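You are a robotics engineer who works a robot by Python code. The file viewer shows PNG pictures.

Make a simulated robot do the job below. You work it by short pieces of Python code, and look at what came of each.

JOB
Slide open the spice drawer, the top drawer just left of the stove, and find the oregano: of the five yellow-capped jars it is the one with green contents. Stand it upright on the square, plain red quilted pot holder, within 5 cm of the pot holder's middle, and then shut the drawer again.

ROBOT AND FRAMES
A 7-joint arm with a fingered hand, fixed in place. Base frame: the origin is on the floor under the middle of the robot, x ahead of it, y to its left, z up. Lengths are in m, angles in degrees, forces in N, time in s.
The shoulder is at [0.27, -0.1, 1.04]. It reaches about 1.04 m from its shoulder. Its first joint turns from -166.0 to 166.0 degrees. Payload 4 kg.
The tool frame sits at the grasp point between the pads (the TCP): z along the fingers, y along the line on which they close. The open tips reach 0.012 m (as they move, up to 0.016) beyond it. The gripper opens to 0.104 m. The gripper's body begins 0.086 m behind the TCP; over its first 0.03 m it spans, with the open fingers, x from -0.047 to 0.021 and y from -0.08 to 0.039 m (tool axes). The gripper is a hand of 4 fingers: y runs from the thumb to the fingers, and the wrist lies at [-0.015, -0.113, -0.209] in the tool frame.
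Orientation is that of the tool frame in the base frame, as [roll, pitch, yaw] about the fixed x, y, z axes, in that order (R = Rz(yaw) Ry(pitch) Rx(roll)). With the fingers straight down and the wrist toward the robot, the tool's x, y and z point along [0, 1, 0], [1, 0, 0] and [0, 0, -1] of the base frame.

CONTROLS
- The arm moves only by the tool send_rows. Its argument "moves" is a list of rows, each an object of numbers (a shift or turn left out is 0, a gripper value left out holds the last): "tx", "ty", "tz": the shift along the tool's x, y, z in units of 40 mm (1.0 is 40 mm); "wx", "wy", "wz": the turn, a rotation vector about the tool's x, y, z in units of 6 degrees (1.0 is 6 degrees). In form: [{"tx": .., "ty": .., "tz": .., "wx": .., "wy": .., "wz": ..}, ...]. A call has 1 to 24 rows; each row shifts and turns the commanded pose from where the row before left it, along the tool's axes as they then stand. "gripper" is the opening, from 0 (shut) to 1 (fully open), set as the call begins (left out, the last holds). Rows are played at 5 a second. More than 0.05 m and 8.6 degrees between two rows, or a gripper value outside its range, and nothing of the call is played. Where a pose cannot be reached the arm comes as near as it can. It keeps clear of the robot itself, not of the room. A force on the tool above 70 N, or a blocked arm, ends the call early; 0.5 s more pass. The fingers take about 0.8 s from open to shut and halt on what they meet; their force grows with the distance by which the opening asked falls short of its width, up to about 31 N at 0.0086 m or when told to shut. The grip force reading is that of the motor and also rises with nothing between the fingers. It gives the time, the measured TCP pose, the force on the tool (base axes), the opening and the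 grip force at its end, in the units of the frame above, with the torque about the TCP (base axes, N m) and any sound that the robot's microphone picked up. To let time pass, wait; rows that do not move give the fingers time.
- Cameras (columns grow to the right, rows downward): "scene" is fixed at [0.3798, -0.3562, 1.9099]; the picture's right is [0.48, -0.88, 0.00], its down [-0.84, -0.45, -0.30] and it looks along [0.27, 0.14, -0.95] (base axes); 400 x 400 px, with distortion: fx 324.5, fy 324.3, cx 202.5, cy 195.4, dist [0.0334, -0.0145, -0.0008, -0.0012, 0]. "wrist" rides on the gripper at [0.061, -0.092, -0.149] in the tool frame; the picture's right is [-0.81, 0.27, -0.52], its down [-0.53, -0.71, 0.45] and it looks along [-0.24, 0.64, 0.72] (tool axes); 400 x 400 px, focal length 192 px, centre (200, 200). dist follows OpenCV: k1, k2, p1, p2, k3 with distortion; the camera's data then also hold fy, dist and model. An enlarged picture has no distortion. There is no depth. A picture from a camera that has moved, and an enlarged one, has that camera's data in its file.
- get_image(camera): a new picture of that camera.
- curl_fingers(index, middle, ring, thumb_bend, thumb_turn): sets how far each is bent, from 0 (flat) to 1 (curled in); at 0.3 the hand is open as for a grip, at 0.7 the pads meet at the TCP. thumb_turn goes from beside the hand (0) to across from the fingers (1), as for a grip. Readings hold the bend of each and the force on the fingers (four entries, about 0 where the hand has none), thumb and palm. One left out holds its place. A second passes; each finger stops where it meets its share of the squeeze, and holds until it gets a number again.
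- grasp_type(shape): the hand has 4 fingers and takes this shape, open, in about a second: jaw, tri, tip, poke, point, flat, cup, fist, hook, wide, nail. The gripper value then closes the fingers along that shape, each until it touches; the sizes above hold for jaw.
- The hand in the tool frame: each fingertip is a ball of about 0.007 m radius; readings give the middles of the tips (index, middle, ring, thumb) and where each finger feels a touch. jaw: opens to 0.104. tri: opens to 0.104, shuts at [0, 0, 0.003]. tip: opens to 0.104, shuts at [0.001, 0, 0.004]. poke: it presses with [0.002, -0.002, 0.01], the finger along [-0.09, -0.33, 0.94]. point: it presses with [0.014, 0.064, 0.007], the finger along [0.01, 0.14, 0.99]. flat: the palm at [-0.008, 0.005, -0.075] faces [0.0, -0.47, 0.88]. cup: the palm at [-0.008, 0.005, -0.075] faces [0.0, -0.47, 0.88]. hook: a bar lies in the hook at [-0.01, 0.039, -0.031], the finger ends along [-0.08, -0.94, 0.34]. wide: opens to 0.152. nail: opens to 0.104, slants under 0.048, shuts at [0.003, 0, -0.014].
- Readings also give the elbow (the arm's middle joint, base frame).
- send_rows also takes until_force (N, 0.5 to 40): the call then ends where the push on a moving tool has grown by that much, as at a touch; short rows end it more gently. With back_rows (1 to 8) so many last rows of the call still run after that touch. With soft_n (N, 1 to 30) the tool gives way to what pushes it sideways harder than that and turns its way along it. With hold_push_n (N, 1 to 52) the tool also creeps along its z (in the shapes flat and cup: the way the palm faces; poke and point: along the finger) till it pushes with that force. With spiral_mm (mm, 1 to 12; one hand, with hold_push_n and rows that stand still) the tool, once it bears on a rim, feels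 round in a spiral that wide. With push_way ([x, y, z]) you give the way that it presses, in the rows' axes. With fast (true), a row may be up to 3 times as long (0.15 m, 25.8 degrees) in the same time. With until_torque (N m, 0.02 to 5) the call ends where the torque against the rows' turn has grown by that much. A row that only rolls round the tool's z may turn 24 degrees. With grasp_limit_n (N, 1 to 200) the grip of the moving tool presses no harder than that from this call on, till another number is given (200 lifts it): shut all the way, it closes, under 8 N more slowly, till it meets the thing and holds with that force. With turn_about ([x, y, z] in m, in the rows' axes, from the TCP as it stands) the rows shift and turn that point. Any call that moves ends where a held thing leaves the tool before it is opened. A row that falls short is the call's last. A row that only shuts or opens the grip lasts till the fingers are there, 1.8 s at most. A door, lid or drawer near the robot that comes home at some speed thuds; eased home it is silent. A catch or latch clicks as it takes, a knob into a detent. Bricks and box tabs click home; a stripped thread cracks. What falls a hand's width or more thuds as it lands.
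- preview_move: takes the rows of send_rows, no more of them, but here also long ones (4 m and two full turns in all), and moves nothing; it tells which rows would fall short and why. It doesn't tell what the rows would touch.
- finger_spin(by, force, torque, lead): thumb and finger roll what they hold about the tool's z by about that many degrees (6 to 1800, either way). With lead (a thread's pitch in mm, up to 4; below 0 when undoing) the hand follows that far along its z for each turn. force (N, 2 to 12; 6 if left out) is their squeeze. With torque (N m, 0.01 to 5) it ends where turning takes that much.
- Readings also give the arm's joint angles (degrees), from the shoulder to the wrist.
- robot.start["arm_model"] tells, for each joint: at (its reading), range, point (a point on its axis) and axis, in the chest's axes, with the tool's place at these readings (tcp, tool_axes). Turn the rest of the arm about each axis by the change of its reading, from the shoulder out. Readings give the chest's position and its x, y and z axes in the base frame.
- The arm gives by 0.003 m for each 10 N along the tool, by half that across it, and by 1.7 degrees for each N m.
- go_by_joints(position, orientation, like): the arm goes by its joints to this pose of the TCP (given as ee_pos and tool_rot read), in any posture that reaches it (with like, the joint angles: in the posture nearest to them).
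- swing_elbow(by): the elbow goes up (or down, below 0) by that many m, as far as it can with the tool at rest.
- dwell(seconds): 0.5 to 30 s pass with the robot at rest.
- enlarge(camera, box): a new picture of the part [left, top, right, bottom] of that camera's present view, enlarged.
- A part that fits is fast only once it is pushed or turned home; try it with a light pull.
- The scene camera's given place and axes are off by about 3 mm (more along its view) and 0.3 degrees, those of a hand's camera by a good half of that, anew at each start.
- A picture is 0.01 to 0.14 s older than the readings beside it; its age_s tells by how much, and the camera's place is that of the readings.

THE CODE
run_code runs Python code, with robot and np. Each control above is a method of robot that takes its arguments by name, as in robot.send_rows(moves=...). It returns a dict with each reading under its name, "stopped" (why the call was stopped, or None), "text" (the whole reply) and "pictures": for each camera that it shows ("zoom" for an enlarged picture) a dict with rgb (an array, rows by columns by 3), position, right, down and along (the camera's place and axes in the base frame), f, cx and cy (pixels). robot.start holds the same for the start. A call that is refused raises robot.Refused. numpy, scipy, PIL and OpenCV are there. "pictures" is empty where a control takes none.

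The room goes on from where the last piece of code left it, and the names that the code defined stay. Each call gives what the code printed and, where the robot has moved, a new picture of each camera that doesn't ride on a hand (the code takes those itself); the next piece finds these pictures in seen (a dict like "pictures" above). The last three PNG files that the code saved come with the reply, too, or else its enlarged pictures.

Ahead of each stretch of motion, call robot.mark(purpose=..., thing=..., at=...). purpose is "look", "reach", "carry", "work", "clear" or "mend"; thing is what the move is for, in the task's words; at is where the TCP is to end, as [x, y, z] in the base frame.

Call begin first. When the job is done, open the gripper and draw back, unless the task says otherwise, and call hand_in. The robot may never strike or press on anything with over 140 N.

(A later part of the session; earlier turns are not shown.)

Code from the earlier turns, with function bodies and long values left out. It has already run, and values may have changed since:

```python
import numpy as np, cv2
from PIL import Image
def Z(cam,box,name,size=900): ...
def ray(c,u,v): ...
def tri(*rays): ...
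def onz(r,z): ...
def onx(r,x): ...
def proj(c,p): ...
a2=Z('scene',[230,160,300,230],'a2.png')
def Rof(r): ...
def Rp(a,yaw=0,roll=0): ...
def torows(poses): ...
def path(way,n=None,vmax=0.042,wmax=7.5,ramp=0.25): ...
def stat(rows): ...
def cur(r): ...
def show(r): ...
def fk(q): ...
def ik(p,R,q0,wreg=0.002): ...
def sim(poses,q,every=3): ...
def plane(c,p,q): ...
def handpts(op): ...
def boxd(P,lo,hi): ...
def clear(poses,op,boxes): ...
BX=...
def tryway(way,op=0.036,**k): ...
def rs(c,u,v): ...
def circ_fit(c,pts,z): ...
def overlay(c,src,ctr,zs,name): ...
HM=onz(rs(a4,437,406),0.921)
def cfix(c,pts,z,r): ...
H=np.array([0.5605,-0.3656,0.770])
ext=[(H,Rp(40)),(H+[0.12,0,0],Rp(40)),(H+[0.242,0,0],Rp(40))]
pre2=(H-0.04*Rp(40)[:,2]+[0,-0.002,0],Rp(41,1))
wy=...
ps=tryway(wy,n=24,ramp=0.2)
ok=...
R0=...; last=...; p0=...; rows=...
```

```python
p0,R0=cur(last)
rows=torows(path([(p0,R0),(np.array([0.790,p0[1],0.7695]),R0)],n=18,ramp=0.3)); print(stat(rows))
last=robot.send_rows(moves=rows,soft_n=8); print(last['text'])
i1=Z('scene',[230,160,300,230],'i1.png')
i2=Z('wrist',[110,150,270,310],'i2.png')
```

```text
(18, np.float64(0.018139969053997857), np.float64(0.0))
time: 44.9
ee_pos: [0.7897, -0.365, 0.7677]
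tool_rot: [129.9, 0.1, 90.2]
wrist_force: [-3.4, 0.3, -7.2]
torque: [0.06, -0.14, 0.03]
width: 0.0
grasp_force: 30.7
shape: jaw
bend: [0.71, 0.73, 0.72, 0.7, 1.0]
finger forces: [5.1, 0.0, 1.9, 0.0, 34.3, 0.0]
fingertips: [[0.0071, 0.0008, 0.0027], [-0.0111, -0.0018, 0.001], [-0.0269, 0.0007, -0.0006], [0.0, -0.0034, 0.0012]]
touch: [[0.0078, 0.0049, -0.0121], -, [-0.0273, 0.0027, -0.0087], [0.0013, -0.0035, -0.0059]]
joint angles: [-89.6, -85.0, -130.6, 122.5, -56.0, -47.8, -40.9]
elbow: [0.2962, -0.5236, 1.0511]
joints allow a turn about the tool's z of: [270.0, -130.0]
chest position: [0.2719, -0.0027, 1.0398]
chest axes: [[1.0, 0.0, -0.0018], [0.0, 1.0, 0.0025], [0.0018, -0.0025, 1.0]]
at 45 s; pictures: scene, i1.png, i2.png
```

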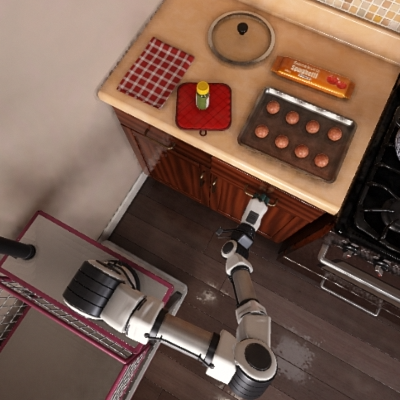

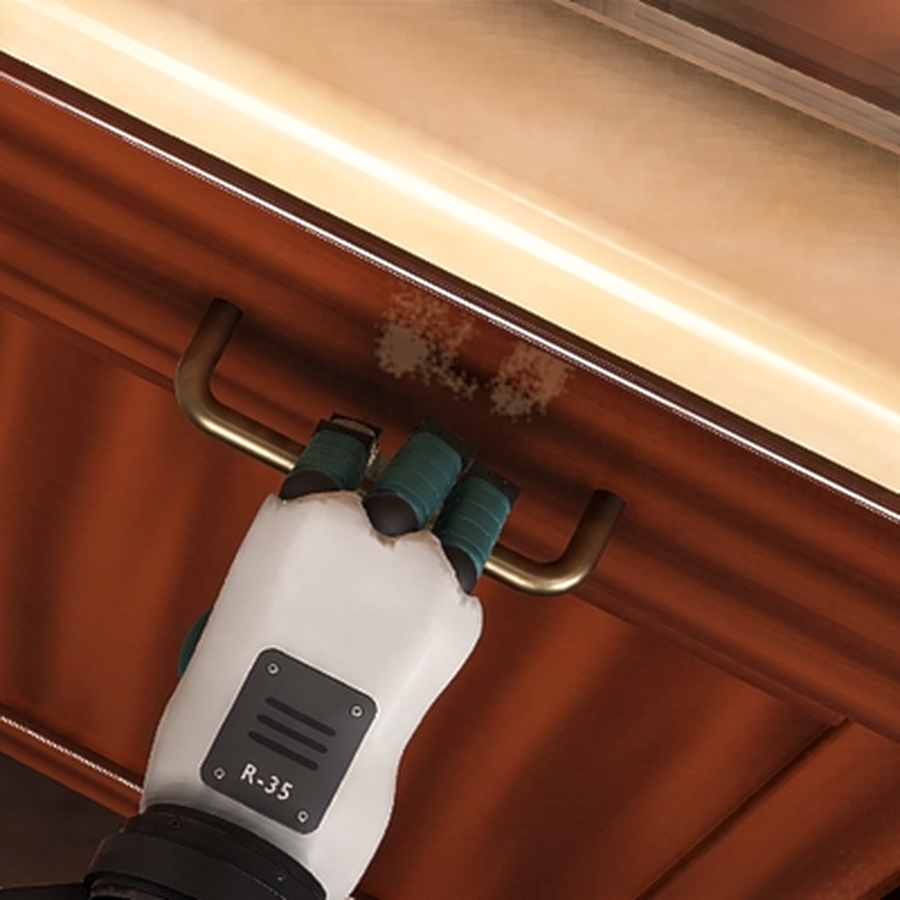

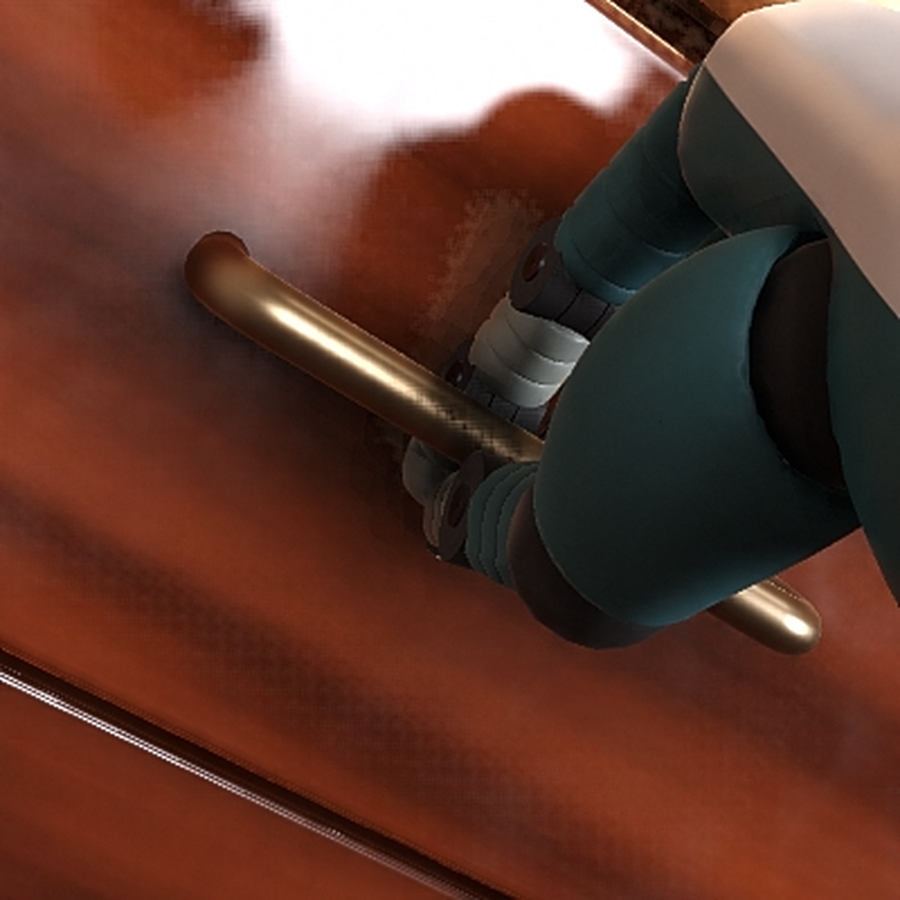

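```python
print('left to go',onz(ray(a2,254,257),0.772)-onz(ray(i1,226,310),0.772))
p0,R0=cur(last)
robot.mark(purpose='work',thing='spice drawer',at=[0.808,-0.365,0.768])
rows=torows(path([(p0,R0),(p0+[0.026,0,0],R0)],n=8,ramp=0))
last=robot.send_rows(moves=rows,until_force=9); print(last['text'])
i1=Z('scene',[230,160,300,230],'i1.png')
i2=Z('wrist',[110,150,270,310],'i2.png')
```

```text
left to go [0.0186 0.     0.    ]
time: 47.2
ee_pos: [0.8125, -0.3646, 0.7645]
tool_rot: [129.8, -0.1, 89.9]
wrist_force: [-5.6, -1.1, -2.1]
torque: [0.04, -0.2, 0.0]
width: 0.0
grasp_force: 31.0
shape: jaw
bend: [0.71, 0.73, 0.73, 0.7, 1.0]
finger forces: [4.8, 0.1, 0.1, 0.1, 31.7, 0.0]
fingertips: [[0.0065, 0.0013, 0.0025], [-0.0122, -0.0027, 0.0005], [-0.026, -0.0018, -0.0023], [-0.0014, -0.0035, 0.0008]]
touch: [[0.0086, 0.0035, -0.016], -, -, [0.0003, -0.0031, -0.0048]]
joint angles: [-94.8, -82.7, -132.9, 120.0, -54.7, -51.2, -37.3]
elbow: [0.3352, -0.5178, 1.0622]
joints allow a turn about the tool's z of: [270.0, -130.0]
chest position: [0.2719, -0.0025, 1.0398]
chest axes: [[1.0, 0.0001, -0.0017], [-0.0001, 1.0, 0.0024], [0.0017, -0.0024, 1.0]]
heard: thud
stopped in row 8: the force on the tool changed by as much as was asked; the commanded pose now lies on the row's line, as far along as the tool got
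at 47 s; pictures: scene, i1.png, i2.png
```

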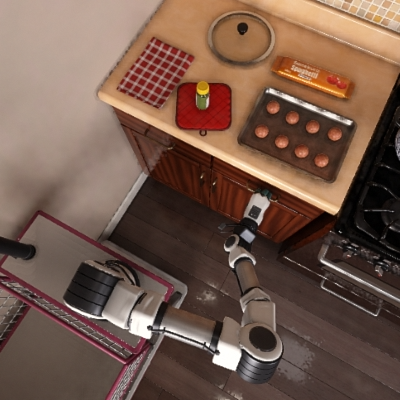

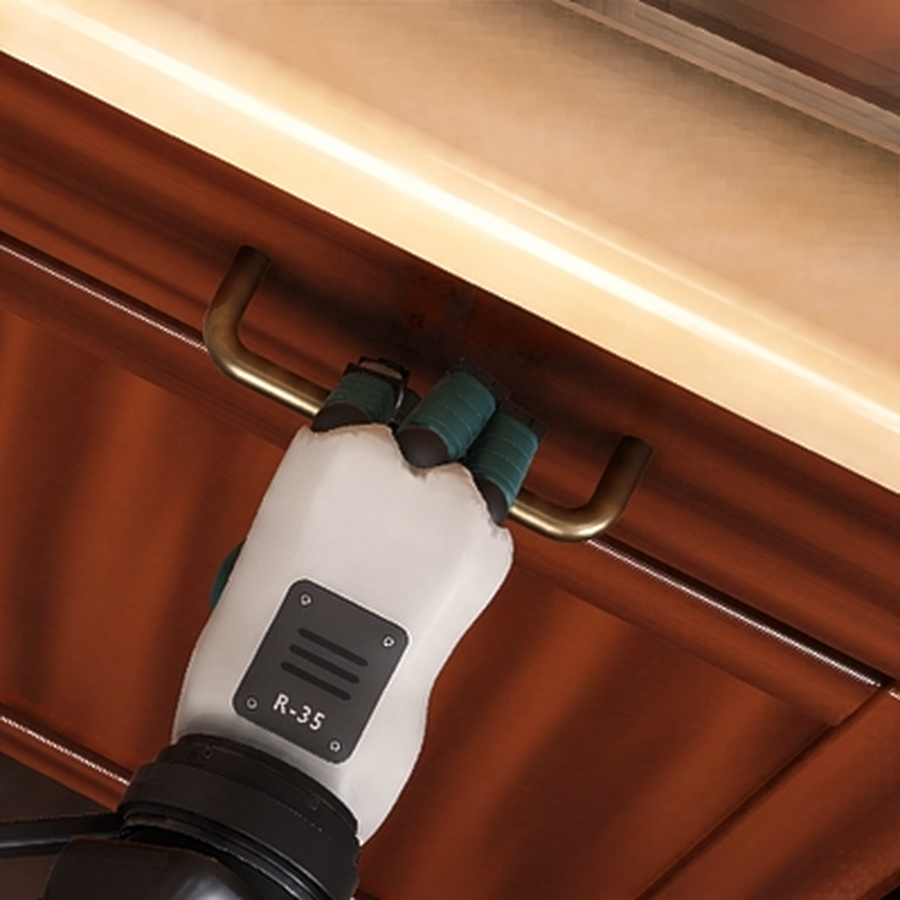

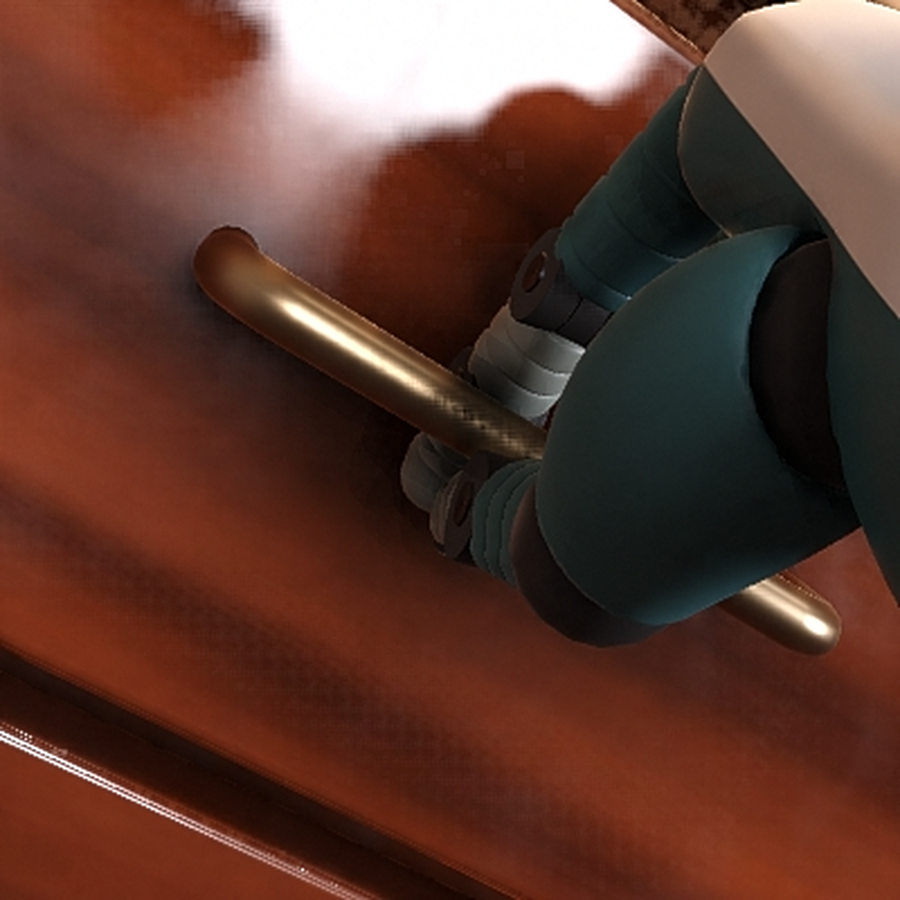

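```python
p0,R0=cur(last)
E=np.array([0.66,-0.375,0.875])
robot.mark(purpose='clear',thing='spice drawer handle',at=E.tolist())
p1=np.array([0.803,-0.365,0.7695])
last=robot.send_rows(moves=torows([(p0,R0),(p1,R0)]),gripper=0.12); show(last)
p0,R0=cur(last)
last=robot.send_rows(moves=torows([(p0-d*R0[:,2],R0) for d in (0,0.004,0.014,0.03,0.048)]),gripper=0.28); show(last)
p0,R0=cur(last)
rows=torows(path([(p0,R0),(E,Rp(48))],n=6,ramp=0.25))
print(robot.preview_move(moves=rows)['text'][:100])
last=robot.send_rows(moves=rows,gripper=1.0); print(last['text'])
j1=Z('scene',[230,160,300,230],'j1.png')
j2=Z('scene',[90,0,370,280],'j2.png',1000)
w=robot.get_image(camera='wrist')['pictures']['wrist']; Image.fromarray(w['rgb']).resize((800,800),Image.LANCZOS).save('w1.png'); w['s']=2
```

```text
{'stopped': None, 'time': 48.7, 'ee_pos': [0.8024, -0.3655, 0.7697], 'tool_rot': [130.1, 0.0, 90.0], 'wrist_force': [0.8, -0.6, 0.4], 'torque': [-0.01, 0.0, 0.01], 'width': 0.0131, 'grasp_force': 0.1, 'finger forces': [0.0, 0.1, 0.1, 0.0, 0.0, 0.0], 'joint angles': [-93.6, -81.8, -132.9, 121.4, -54.8, -51.0, -37.4], 'elbow': [0.3251, -0.5181, 1.0722]}
{'stopped': None, 'time': 50.5, 'ee_pos': [0.7676, -0.365, 0.8033], 'tool_rot': [130.1, 0.0, 90.0], 'wrist_force': [0.5, -0.4, 0.6], 'torque': [0.0, 0.02, -0.02], 'width': 0.0297, 'grasp_force': 0.1, 'finger forces': [0.1, 0.0, 0.1, 0.0, 0.0, 0.0], 'joint angles': [-89.0, -77.3, -132.3, 127.9, -54.9, -51.3, -37.2], 'elbow': [0.2935, -0.518, 1.1049]}
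every row is in reach
fingertips at the last pose, as now bent (base frame): [[0.677, -0.369, 0.885]
time: 52.1
ee_pos: [0.6587, -0.3745, 0.8746]
tool_rot: [138.0, 0.1, 90.3]
wrist_force: [0.1, 0.4, -0.2]
torque: [-0.03, 0.01, -0.02]
width: 0.0979
grasp_force: 0.0
shape: jaw
bend: [0.3, 0.3, 0.3, 0.35, 0.97]
finger forces: [0.0, 0.0, 0.1, 0.0, 0.1, 0.0]
fingertips: [[0.0059, 0.0578, 0.003], [-0.0102, 0.0587, 0.0036], [-0.0275, 0.06, -0.0001], [0.0001, -0.0601, 0.0011]]
joint angles: [-73.0, -59.6, -128.0, 141.6, -56.7, -42.6, -28.2]
elbow: [0.1866, -0.4709, 1.2305]
joints allow a turn about the tool's z of: [20.0, -130.0]
chest position: [0.2715, -0.0022, 1.04]
chest axes: [[1.0, 0.0001, -0.0013], [-0.0001, 1.0, 0.0021], [0.0013, -0.0021, 1.0]]
at 54 s; pictures: scene, j1.png, j2.png, w1.png
```

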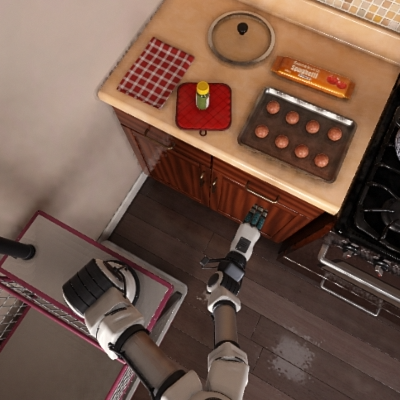

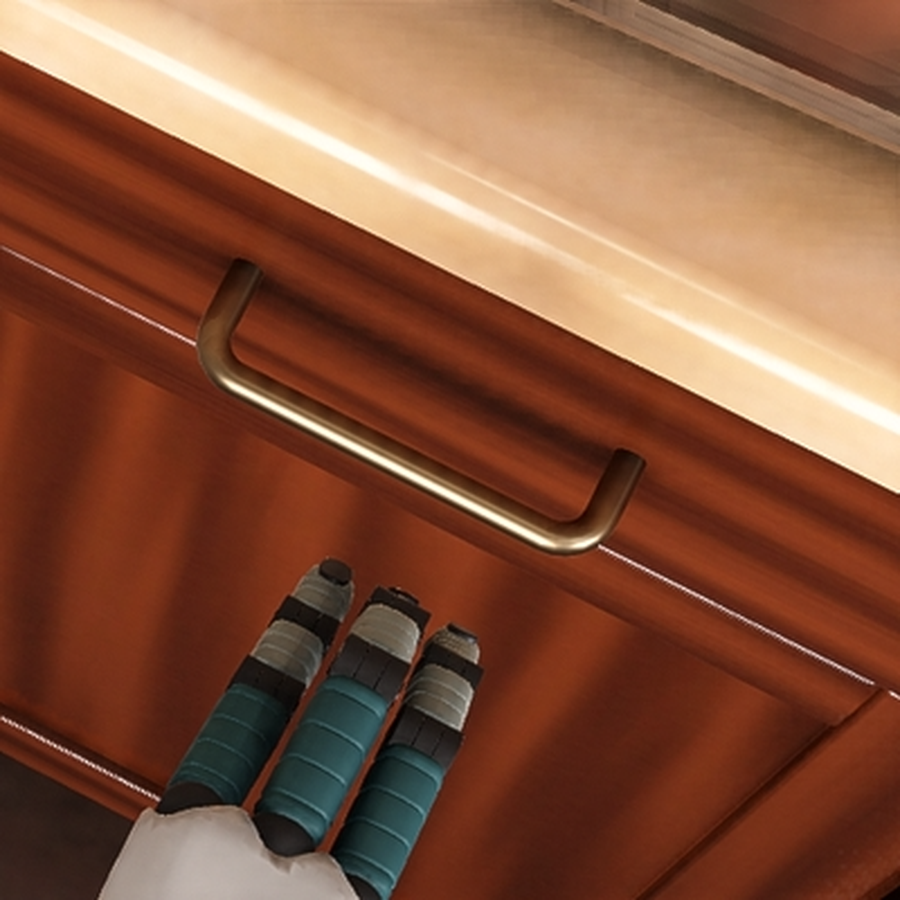

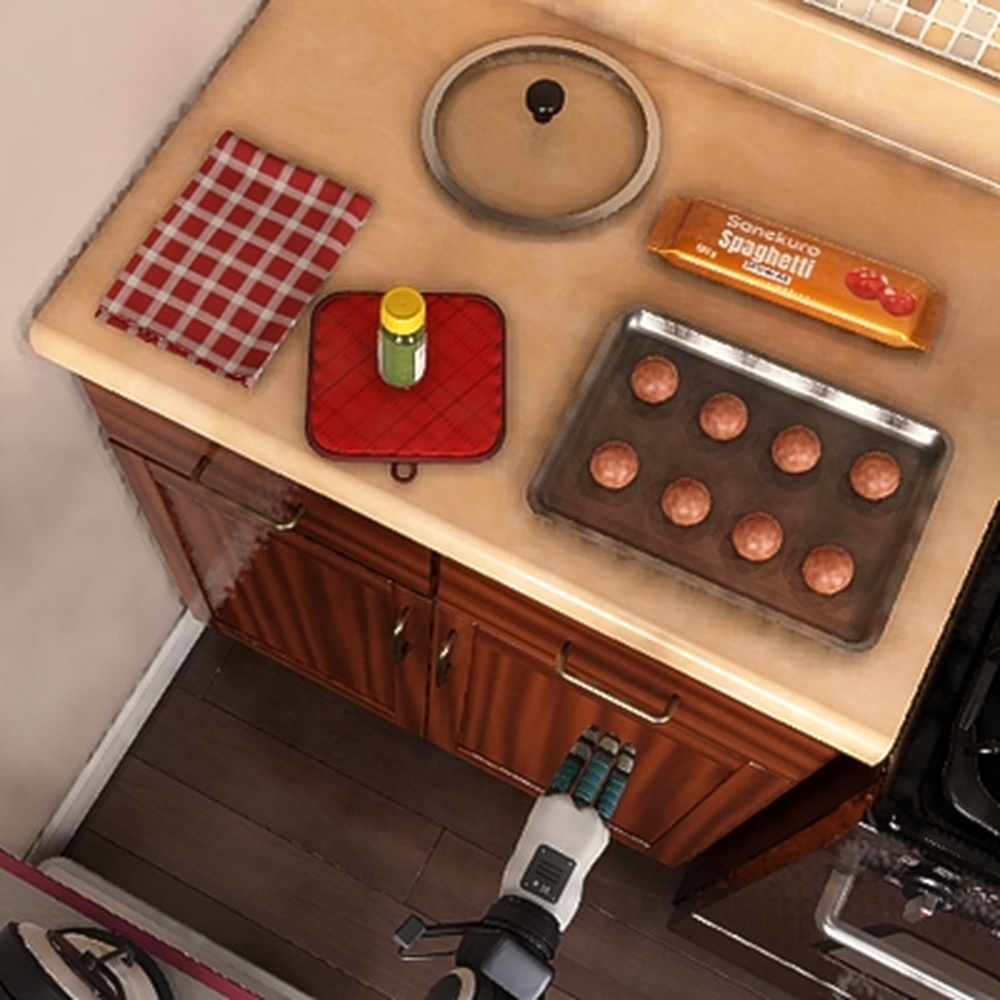

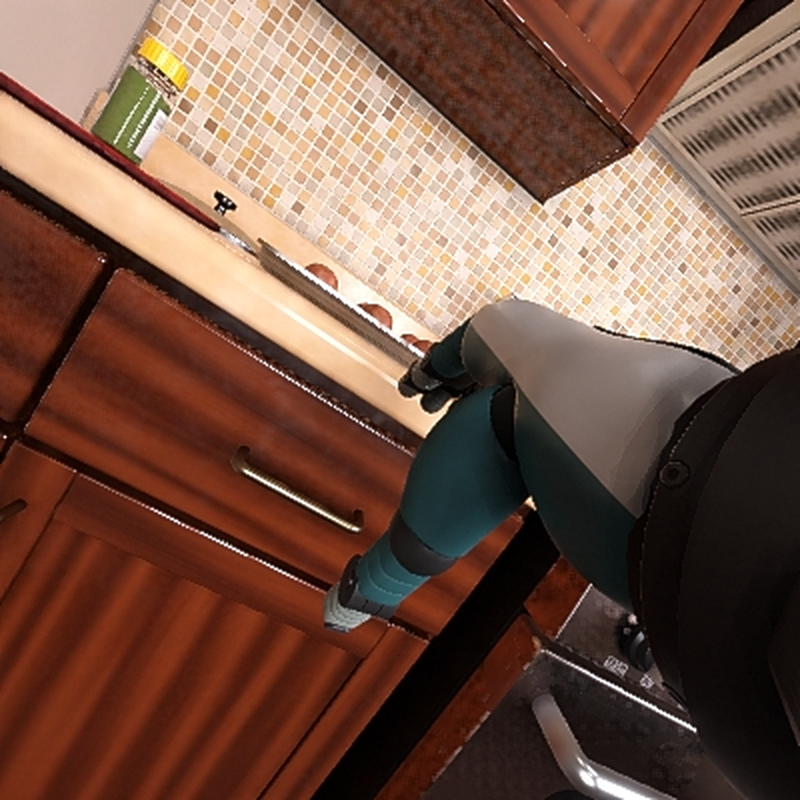

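```python
def gap(name_img):
    A=cv2.cvtColor(a2['rgb'],cv2.COLOR_RGB2GRAY).astype(np.float32); B=cv2.cvtColor(name_img['rgb'],cv2.COLOR_RGB2GRAY).astype(np.float32)
    t=A[104:150,85:128]; r=cv2.matchTemplate(B,t,cv2.TM_CCOEFF_NORMED); _,mx,_,loc=cv2.minMaxLoc(r)
    du,dv=(loc[0]-85)*2.25,(loc[1]-104)*2.25
    return (onz(ray(a2,254,257),0.772)-onz(ray(a2,254+du,257+dv),0.772)).round(4),round(mx,2)
print('out by',gap(j1),' when pushed home',gap(i1))
p0,R0=cur(last)
for y in (-0.47,-0.25):
    Pp=np.array([0.795,y,0.775])
    ps=path([(p0,R0),(np.array([0.74,y+0.15*(p0[1]-y),0.80]),Rp(42)),(Pp,Rp(40))],n=9,ramp=0.25)
    print(y,stat(torows(ps)),robot.preview_move(moves=torows(ps+[(Pp+[0.025,0,0],Rp(40))]))['text'][:150], clear(ps+[(Pp+[0.018,0,0],Rp(40))],0.003,{'handle':([0.787,-0.437,0.768],[0.83,-0.302,0.778]),'counter':BX['counter']}))
    sim(ps,last['joint angles'],9)
```

```text
out by (array([0.0047, 0.0001, 0.    ]), 0.83)  when pushed home (array([0., 0., 0.]), 0.89)
-0.47 (9, np.float64(0.03102829308614961), np.float64(1.2882471411961294)) every row is in reach
fingertips at the last pose, as now bent (base frame): [[0.859, -0.465, 0.817], [0.86, -0.482, 0.817], [0.857, -0.499, 0.821], [ {'handle': (0.016, 7), 'counter': (0.029, 10)}
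0 [ 0.659 -0.374  0.875] [ -73.  -60. -128.  141.  -57.  -42.  -28.] 0.0 elb [ 0.19 -0.47  1.23] wr [ 0.43 -0.39  0.95] 0.345
9 [ 0.795 -0.47   0.775] [ -87.  -82. -130.  109.  -71.  -40.  -19.] 0.0 elb [ 0.28 -0.52  1.07] wr [ 0.56 -0.49  0.82] 0.53
-0.25 (9, np.float64(0.034050541561625715), np.float64(1.2530997572420162)) every row is in reach
fingertips at the last pose, as now bent (base frame): [[0.86, -0.245, 0.817], [0.861, -0.262, 0.817], [0.858, -0.279, 0.821], [ {'handle': (0.013, 7), 'counter': (0.029, 10)}
0 [ 0.659 -0.374  0.875] [ -73.  -60. -128.  141.  -57.  -42.  -28.] 0.0 elb [ 0.19 -0.47  1.23] wr [ 0.43 -0.39  0.95] 0.345
9 [ 0.795 -0.25   0.775] [-103.  -84. -134.  132.  -43.  -66.  -52.] 0.0 elb [ 0.39 -0.51  1.06] wr [ 0.56 -0.26  0.82] 0.4
at 56 s; pictures: scene
```

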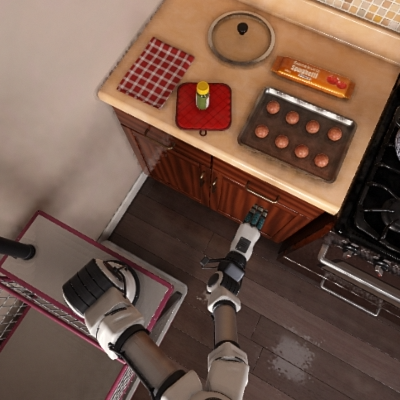

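```python
y=-0.473
Pp=np.array([0.795,y,0.775])
ps=path([(p0,R0),(np.array([0.74,y+0.12*(p0[1]-y),0.80]),Rp(42)),(Pp,Rp(40))],n=9,ramp=0.25)
robot.mark(purpose='mend',thing='spice drawer',at=[0.814,y,0.775])
last=robot.send_rows(moves=torows(ps),gripper=0.04); show(last)
if last['stopped'] is None:
    p0,R0=cur(last)
    last=robot.send_rows(moves=torows(path([(p0,R0),(p0+[0.03,0,0],R0)],n=10,ramp=0)),until_force=11); print(last['text'])
j1=Z('scene',[230,160,300,230],'j1.png'); print(gap(j1))
```

```text
{'stopped': None, 'time': 58.8, 'ee_pos': [0.7943, -0.4745, 0.7765], 'tool_rot': [130.0, -0.2, 89.9], 'wrist_force': [1.8, -0.2, -0.1], 'torque': [-0.01, 0.02, 0.01], 'width': 0.0047, 'grasp_force': 0.1, 'finger forces': [0.0, 0.1, 0.1, 0.0, 0.0, 0.1], 'joint angles': [-86.6, -82.4, -129.8, 109.4, -71.4, -39.7, -18.9], 'elbow': [0.2757, -0.5253, 1.0738]}
time: 61.1
ee_pos: [0.8122, -0.476, 0.7754]
tool_rot: [129.6, -0.2, 89.3]
wrist_force: [-7.0, -1.0, -0.9]
torque: [0.04, -0.13, -0.11]
width: 0.0027
grasp_force: 0.1
shape: jaw
bend: [0.69, 0.7, 0.68, 0.69, 1.0]
finger forces: [0.0, 6.7, 0.1, 0.0, 0.0, 0.0]
fingertips: [[0.0065, 0.0086, 0.0037], [-0.0099, 0.0078, 0.0026], [-0.028, 0.0103, -0.0003], [0.0003, -0.0094, 0.0028]]
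touch: [-, [-0.0109, 0.0272, 0.0001], -, -]
joint angles: [-90.4, -80.7, -132.2, 107.5, -69.2, -42.9, -17.6]
elbow: [0.3027, -0.5254, 1.0834]
joints allow a turn about the tool's z of: [260.0, -120.0]
chest position: [0.2715, -0.0026, 1.04]
chest axes: [[1.0, 0.0001, -0.0013], [-0.0001, 1.0, 0.0024], [0.0013, -0.0024, 1.0]]
stopped in row 9: the force on the tool changed by as much as was asked; the commanded pose now lies on the row's line, as far along as the tool got
(array([0., 0., 0.]), 0.97)
at 61 s; pictures: scene, j1.png
```

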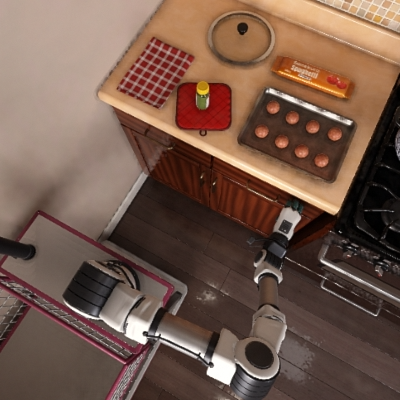

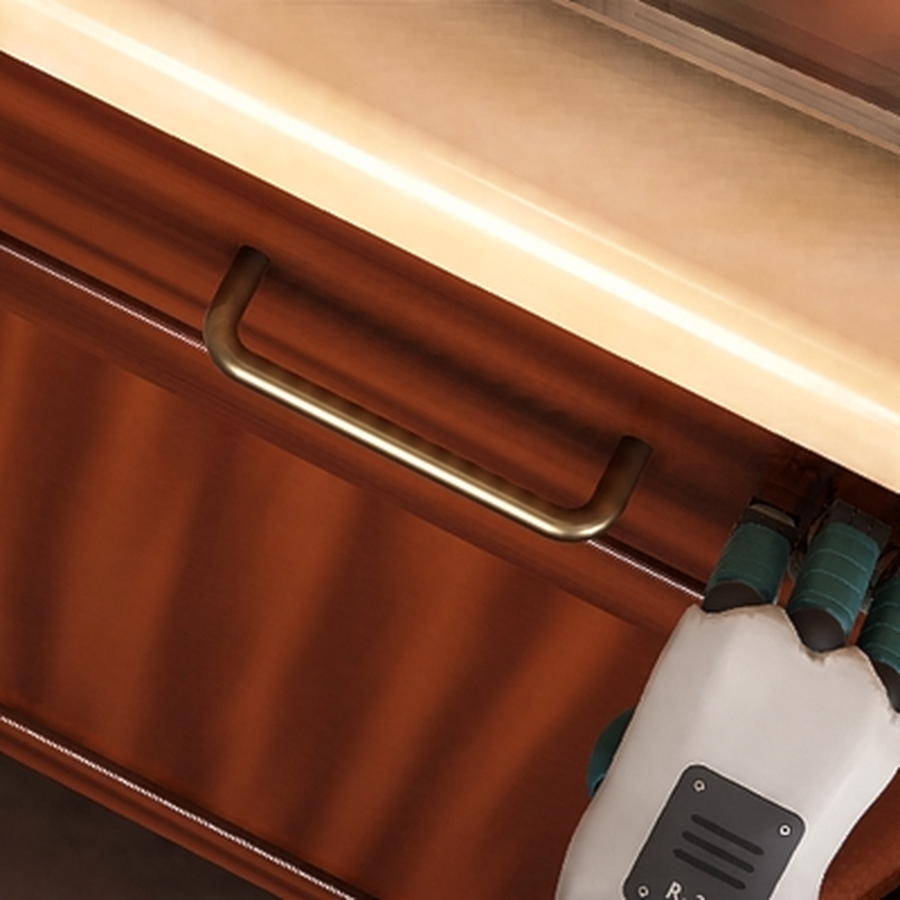

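```python
p0,R0=cur(last)
E=np.array([0.65,-0.44,0.88])
robot.mark(purpose='clear',thing='spice drawer',at=E.tolist())
last=robot.send_rows(moves=torows([(p0+np.array([-1,0,0.35])*d,R0) for d in (0,0.012,0.035,0.06)])); show(last)
p0,R0=cur(last)
rows=torows(path([(p0,R0),(E,Rp(48))],n=6,ramp=0.2))
last=robot.send_rows(moves=rows,gripper=1.0); print(last['text'])
j1=Z('scene',[230,160,300,230],'j1.png'); print('drawer gap',gap(j1))
j3=Z('scene',[165,70,245,150],'j3.png')
j2=Z('scene',[60,0,400,340],'j2.png',1000)
cp=onz(rs(j3,425,176),0.923+0.102); print('jar',cp,'off middle',np.linalg.norm(cp[:2]-HM[:2]))
```

```text
{'stopped': None, 'time': 62.2, 'ee_pos': [0.7527, -0.4757, 0.797], 'tool_rot': [129.9, -0.1, 89.7], 'wrist_force': [-0.1, -1.4, 0.3], 'torque': [0.02, 0.01, -0.05], 'width': 0.0034, 'grasp_force': 0.1, 'finger forces': [0.1, 0.0, 0.0, 0.1, 0.0, 0.1], 'joint angles': [-83.4, -76.8, -133.0, 115.0, -72.6, -43.9, -16.5], 'elbow': [0.2518, -0.5191, 1.1126]}
time: 63.8
ee_pos: [0.6495, -0.4386, 0.8789]
tool_rot: [138.1, 0.0, 89.7]
wrist_force: [0.0, -0.5, 0.1]
torque: [0.04, -0.01, -0.04]
width: 0.0983
grasp_force: 0.1
shape: jaw
bend: [0.33, 0.3, 0.3, 0.33, 0.97]
finger forces: [0.0, 0.0, 0.0, 0.1, 0.1, 0.1]
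fingertips: [[0.0057, 0.0543, 0.004], [-0.0112, 0.0594, 0.0045], [-0.0281, 0.0588, 0.0021], [-0.0006, -0.0593, 0.002]]
joint angles: [-68.4, -60.0, -126.7, 133.6, -69.5, -36.4, -14.2]
elbow: [0.1605, -0.4638, 1.2316]
joints allow a turn about the tool's z of: [310.0, -120.0]
chest position: [0.2714, -0.0022, 1.04]
chest axes: [[1.0, 0.0001, -0.0012], [-0.0001, 1.0, 0.002], [0.0012, -0.002, 1.0]]
drawer gap (array([0., 0., 0.]), 0.99)
jar [ 0.9459 -0.0456  1.025 ] off middle 0.008596385187730747
at 64 s; pictures: scene, j1.png, j3.png, j2.png
```

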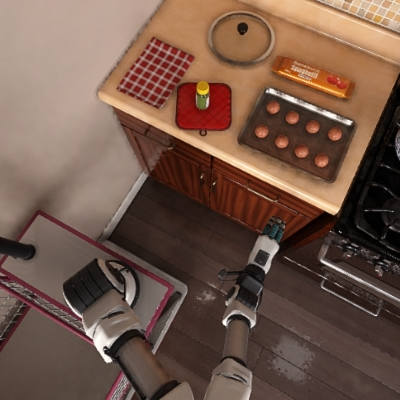

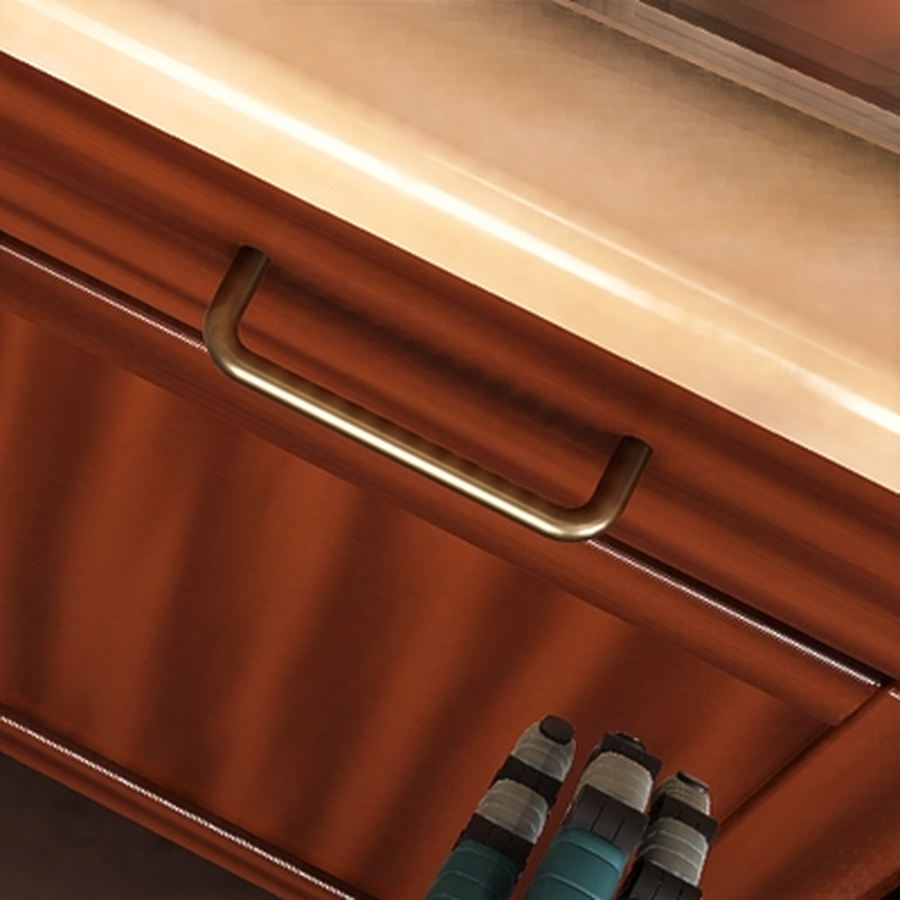

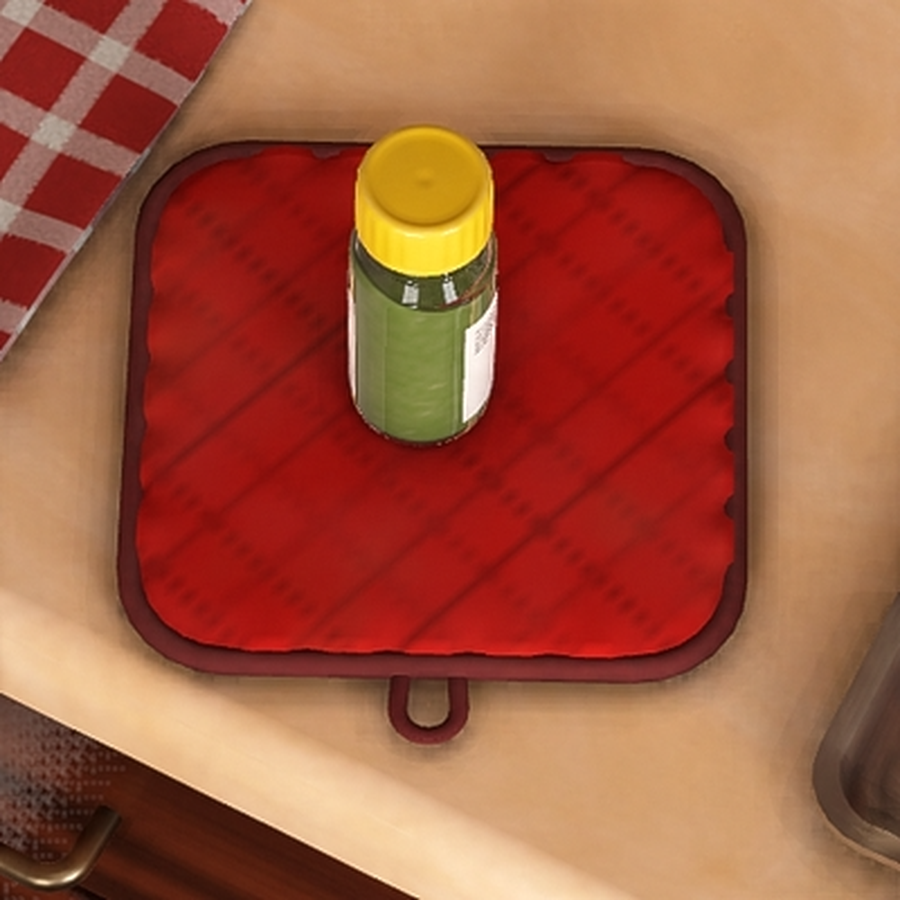

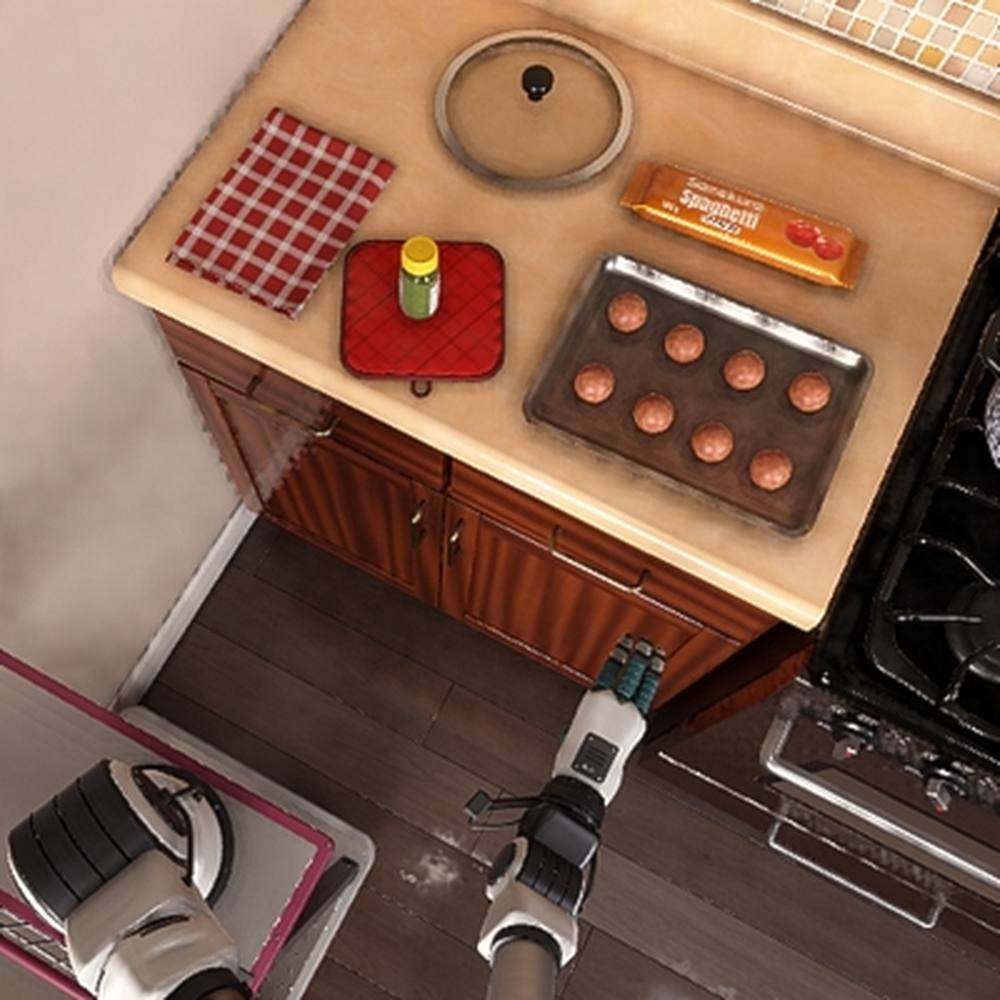

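Request:
hand_in()

```text
Handed in.
```

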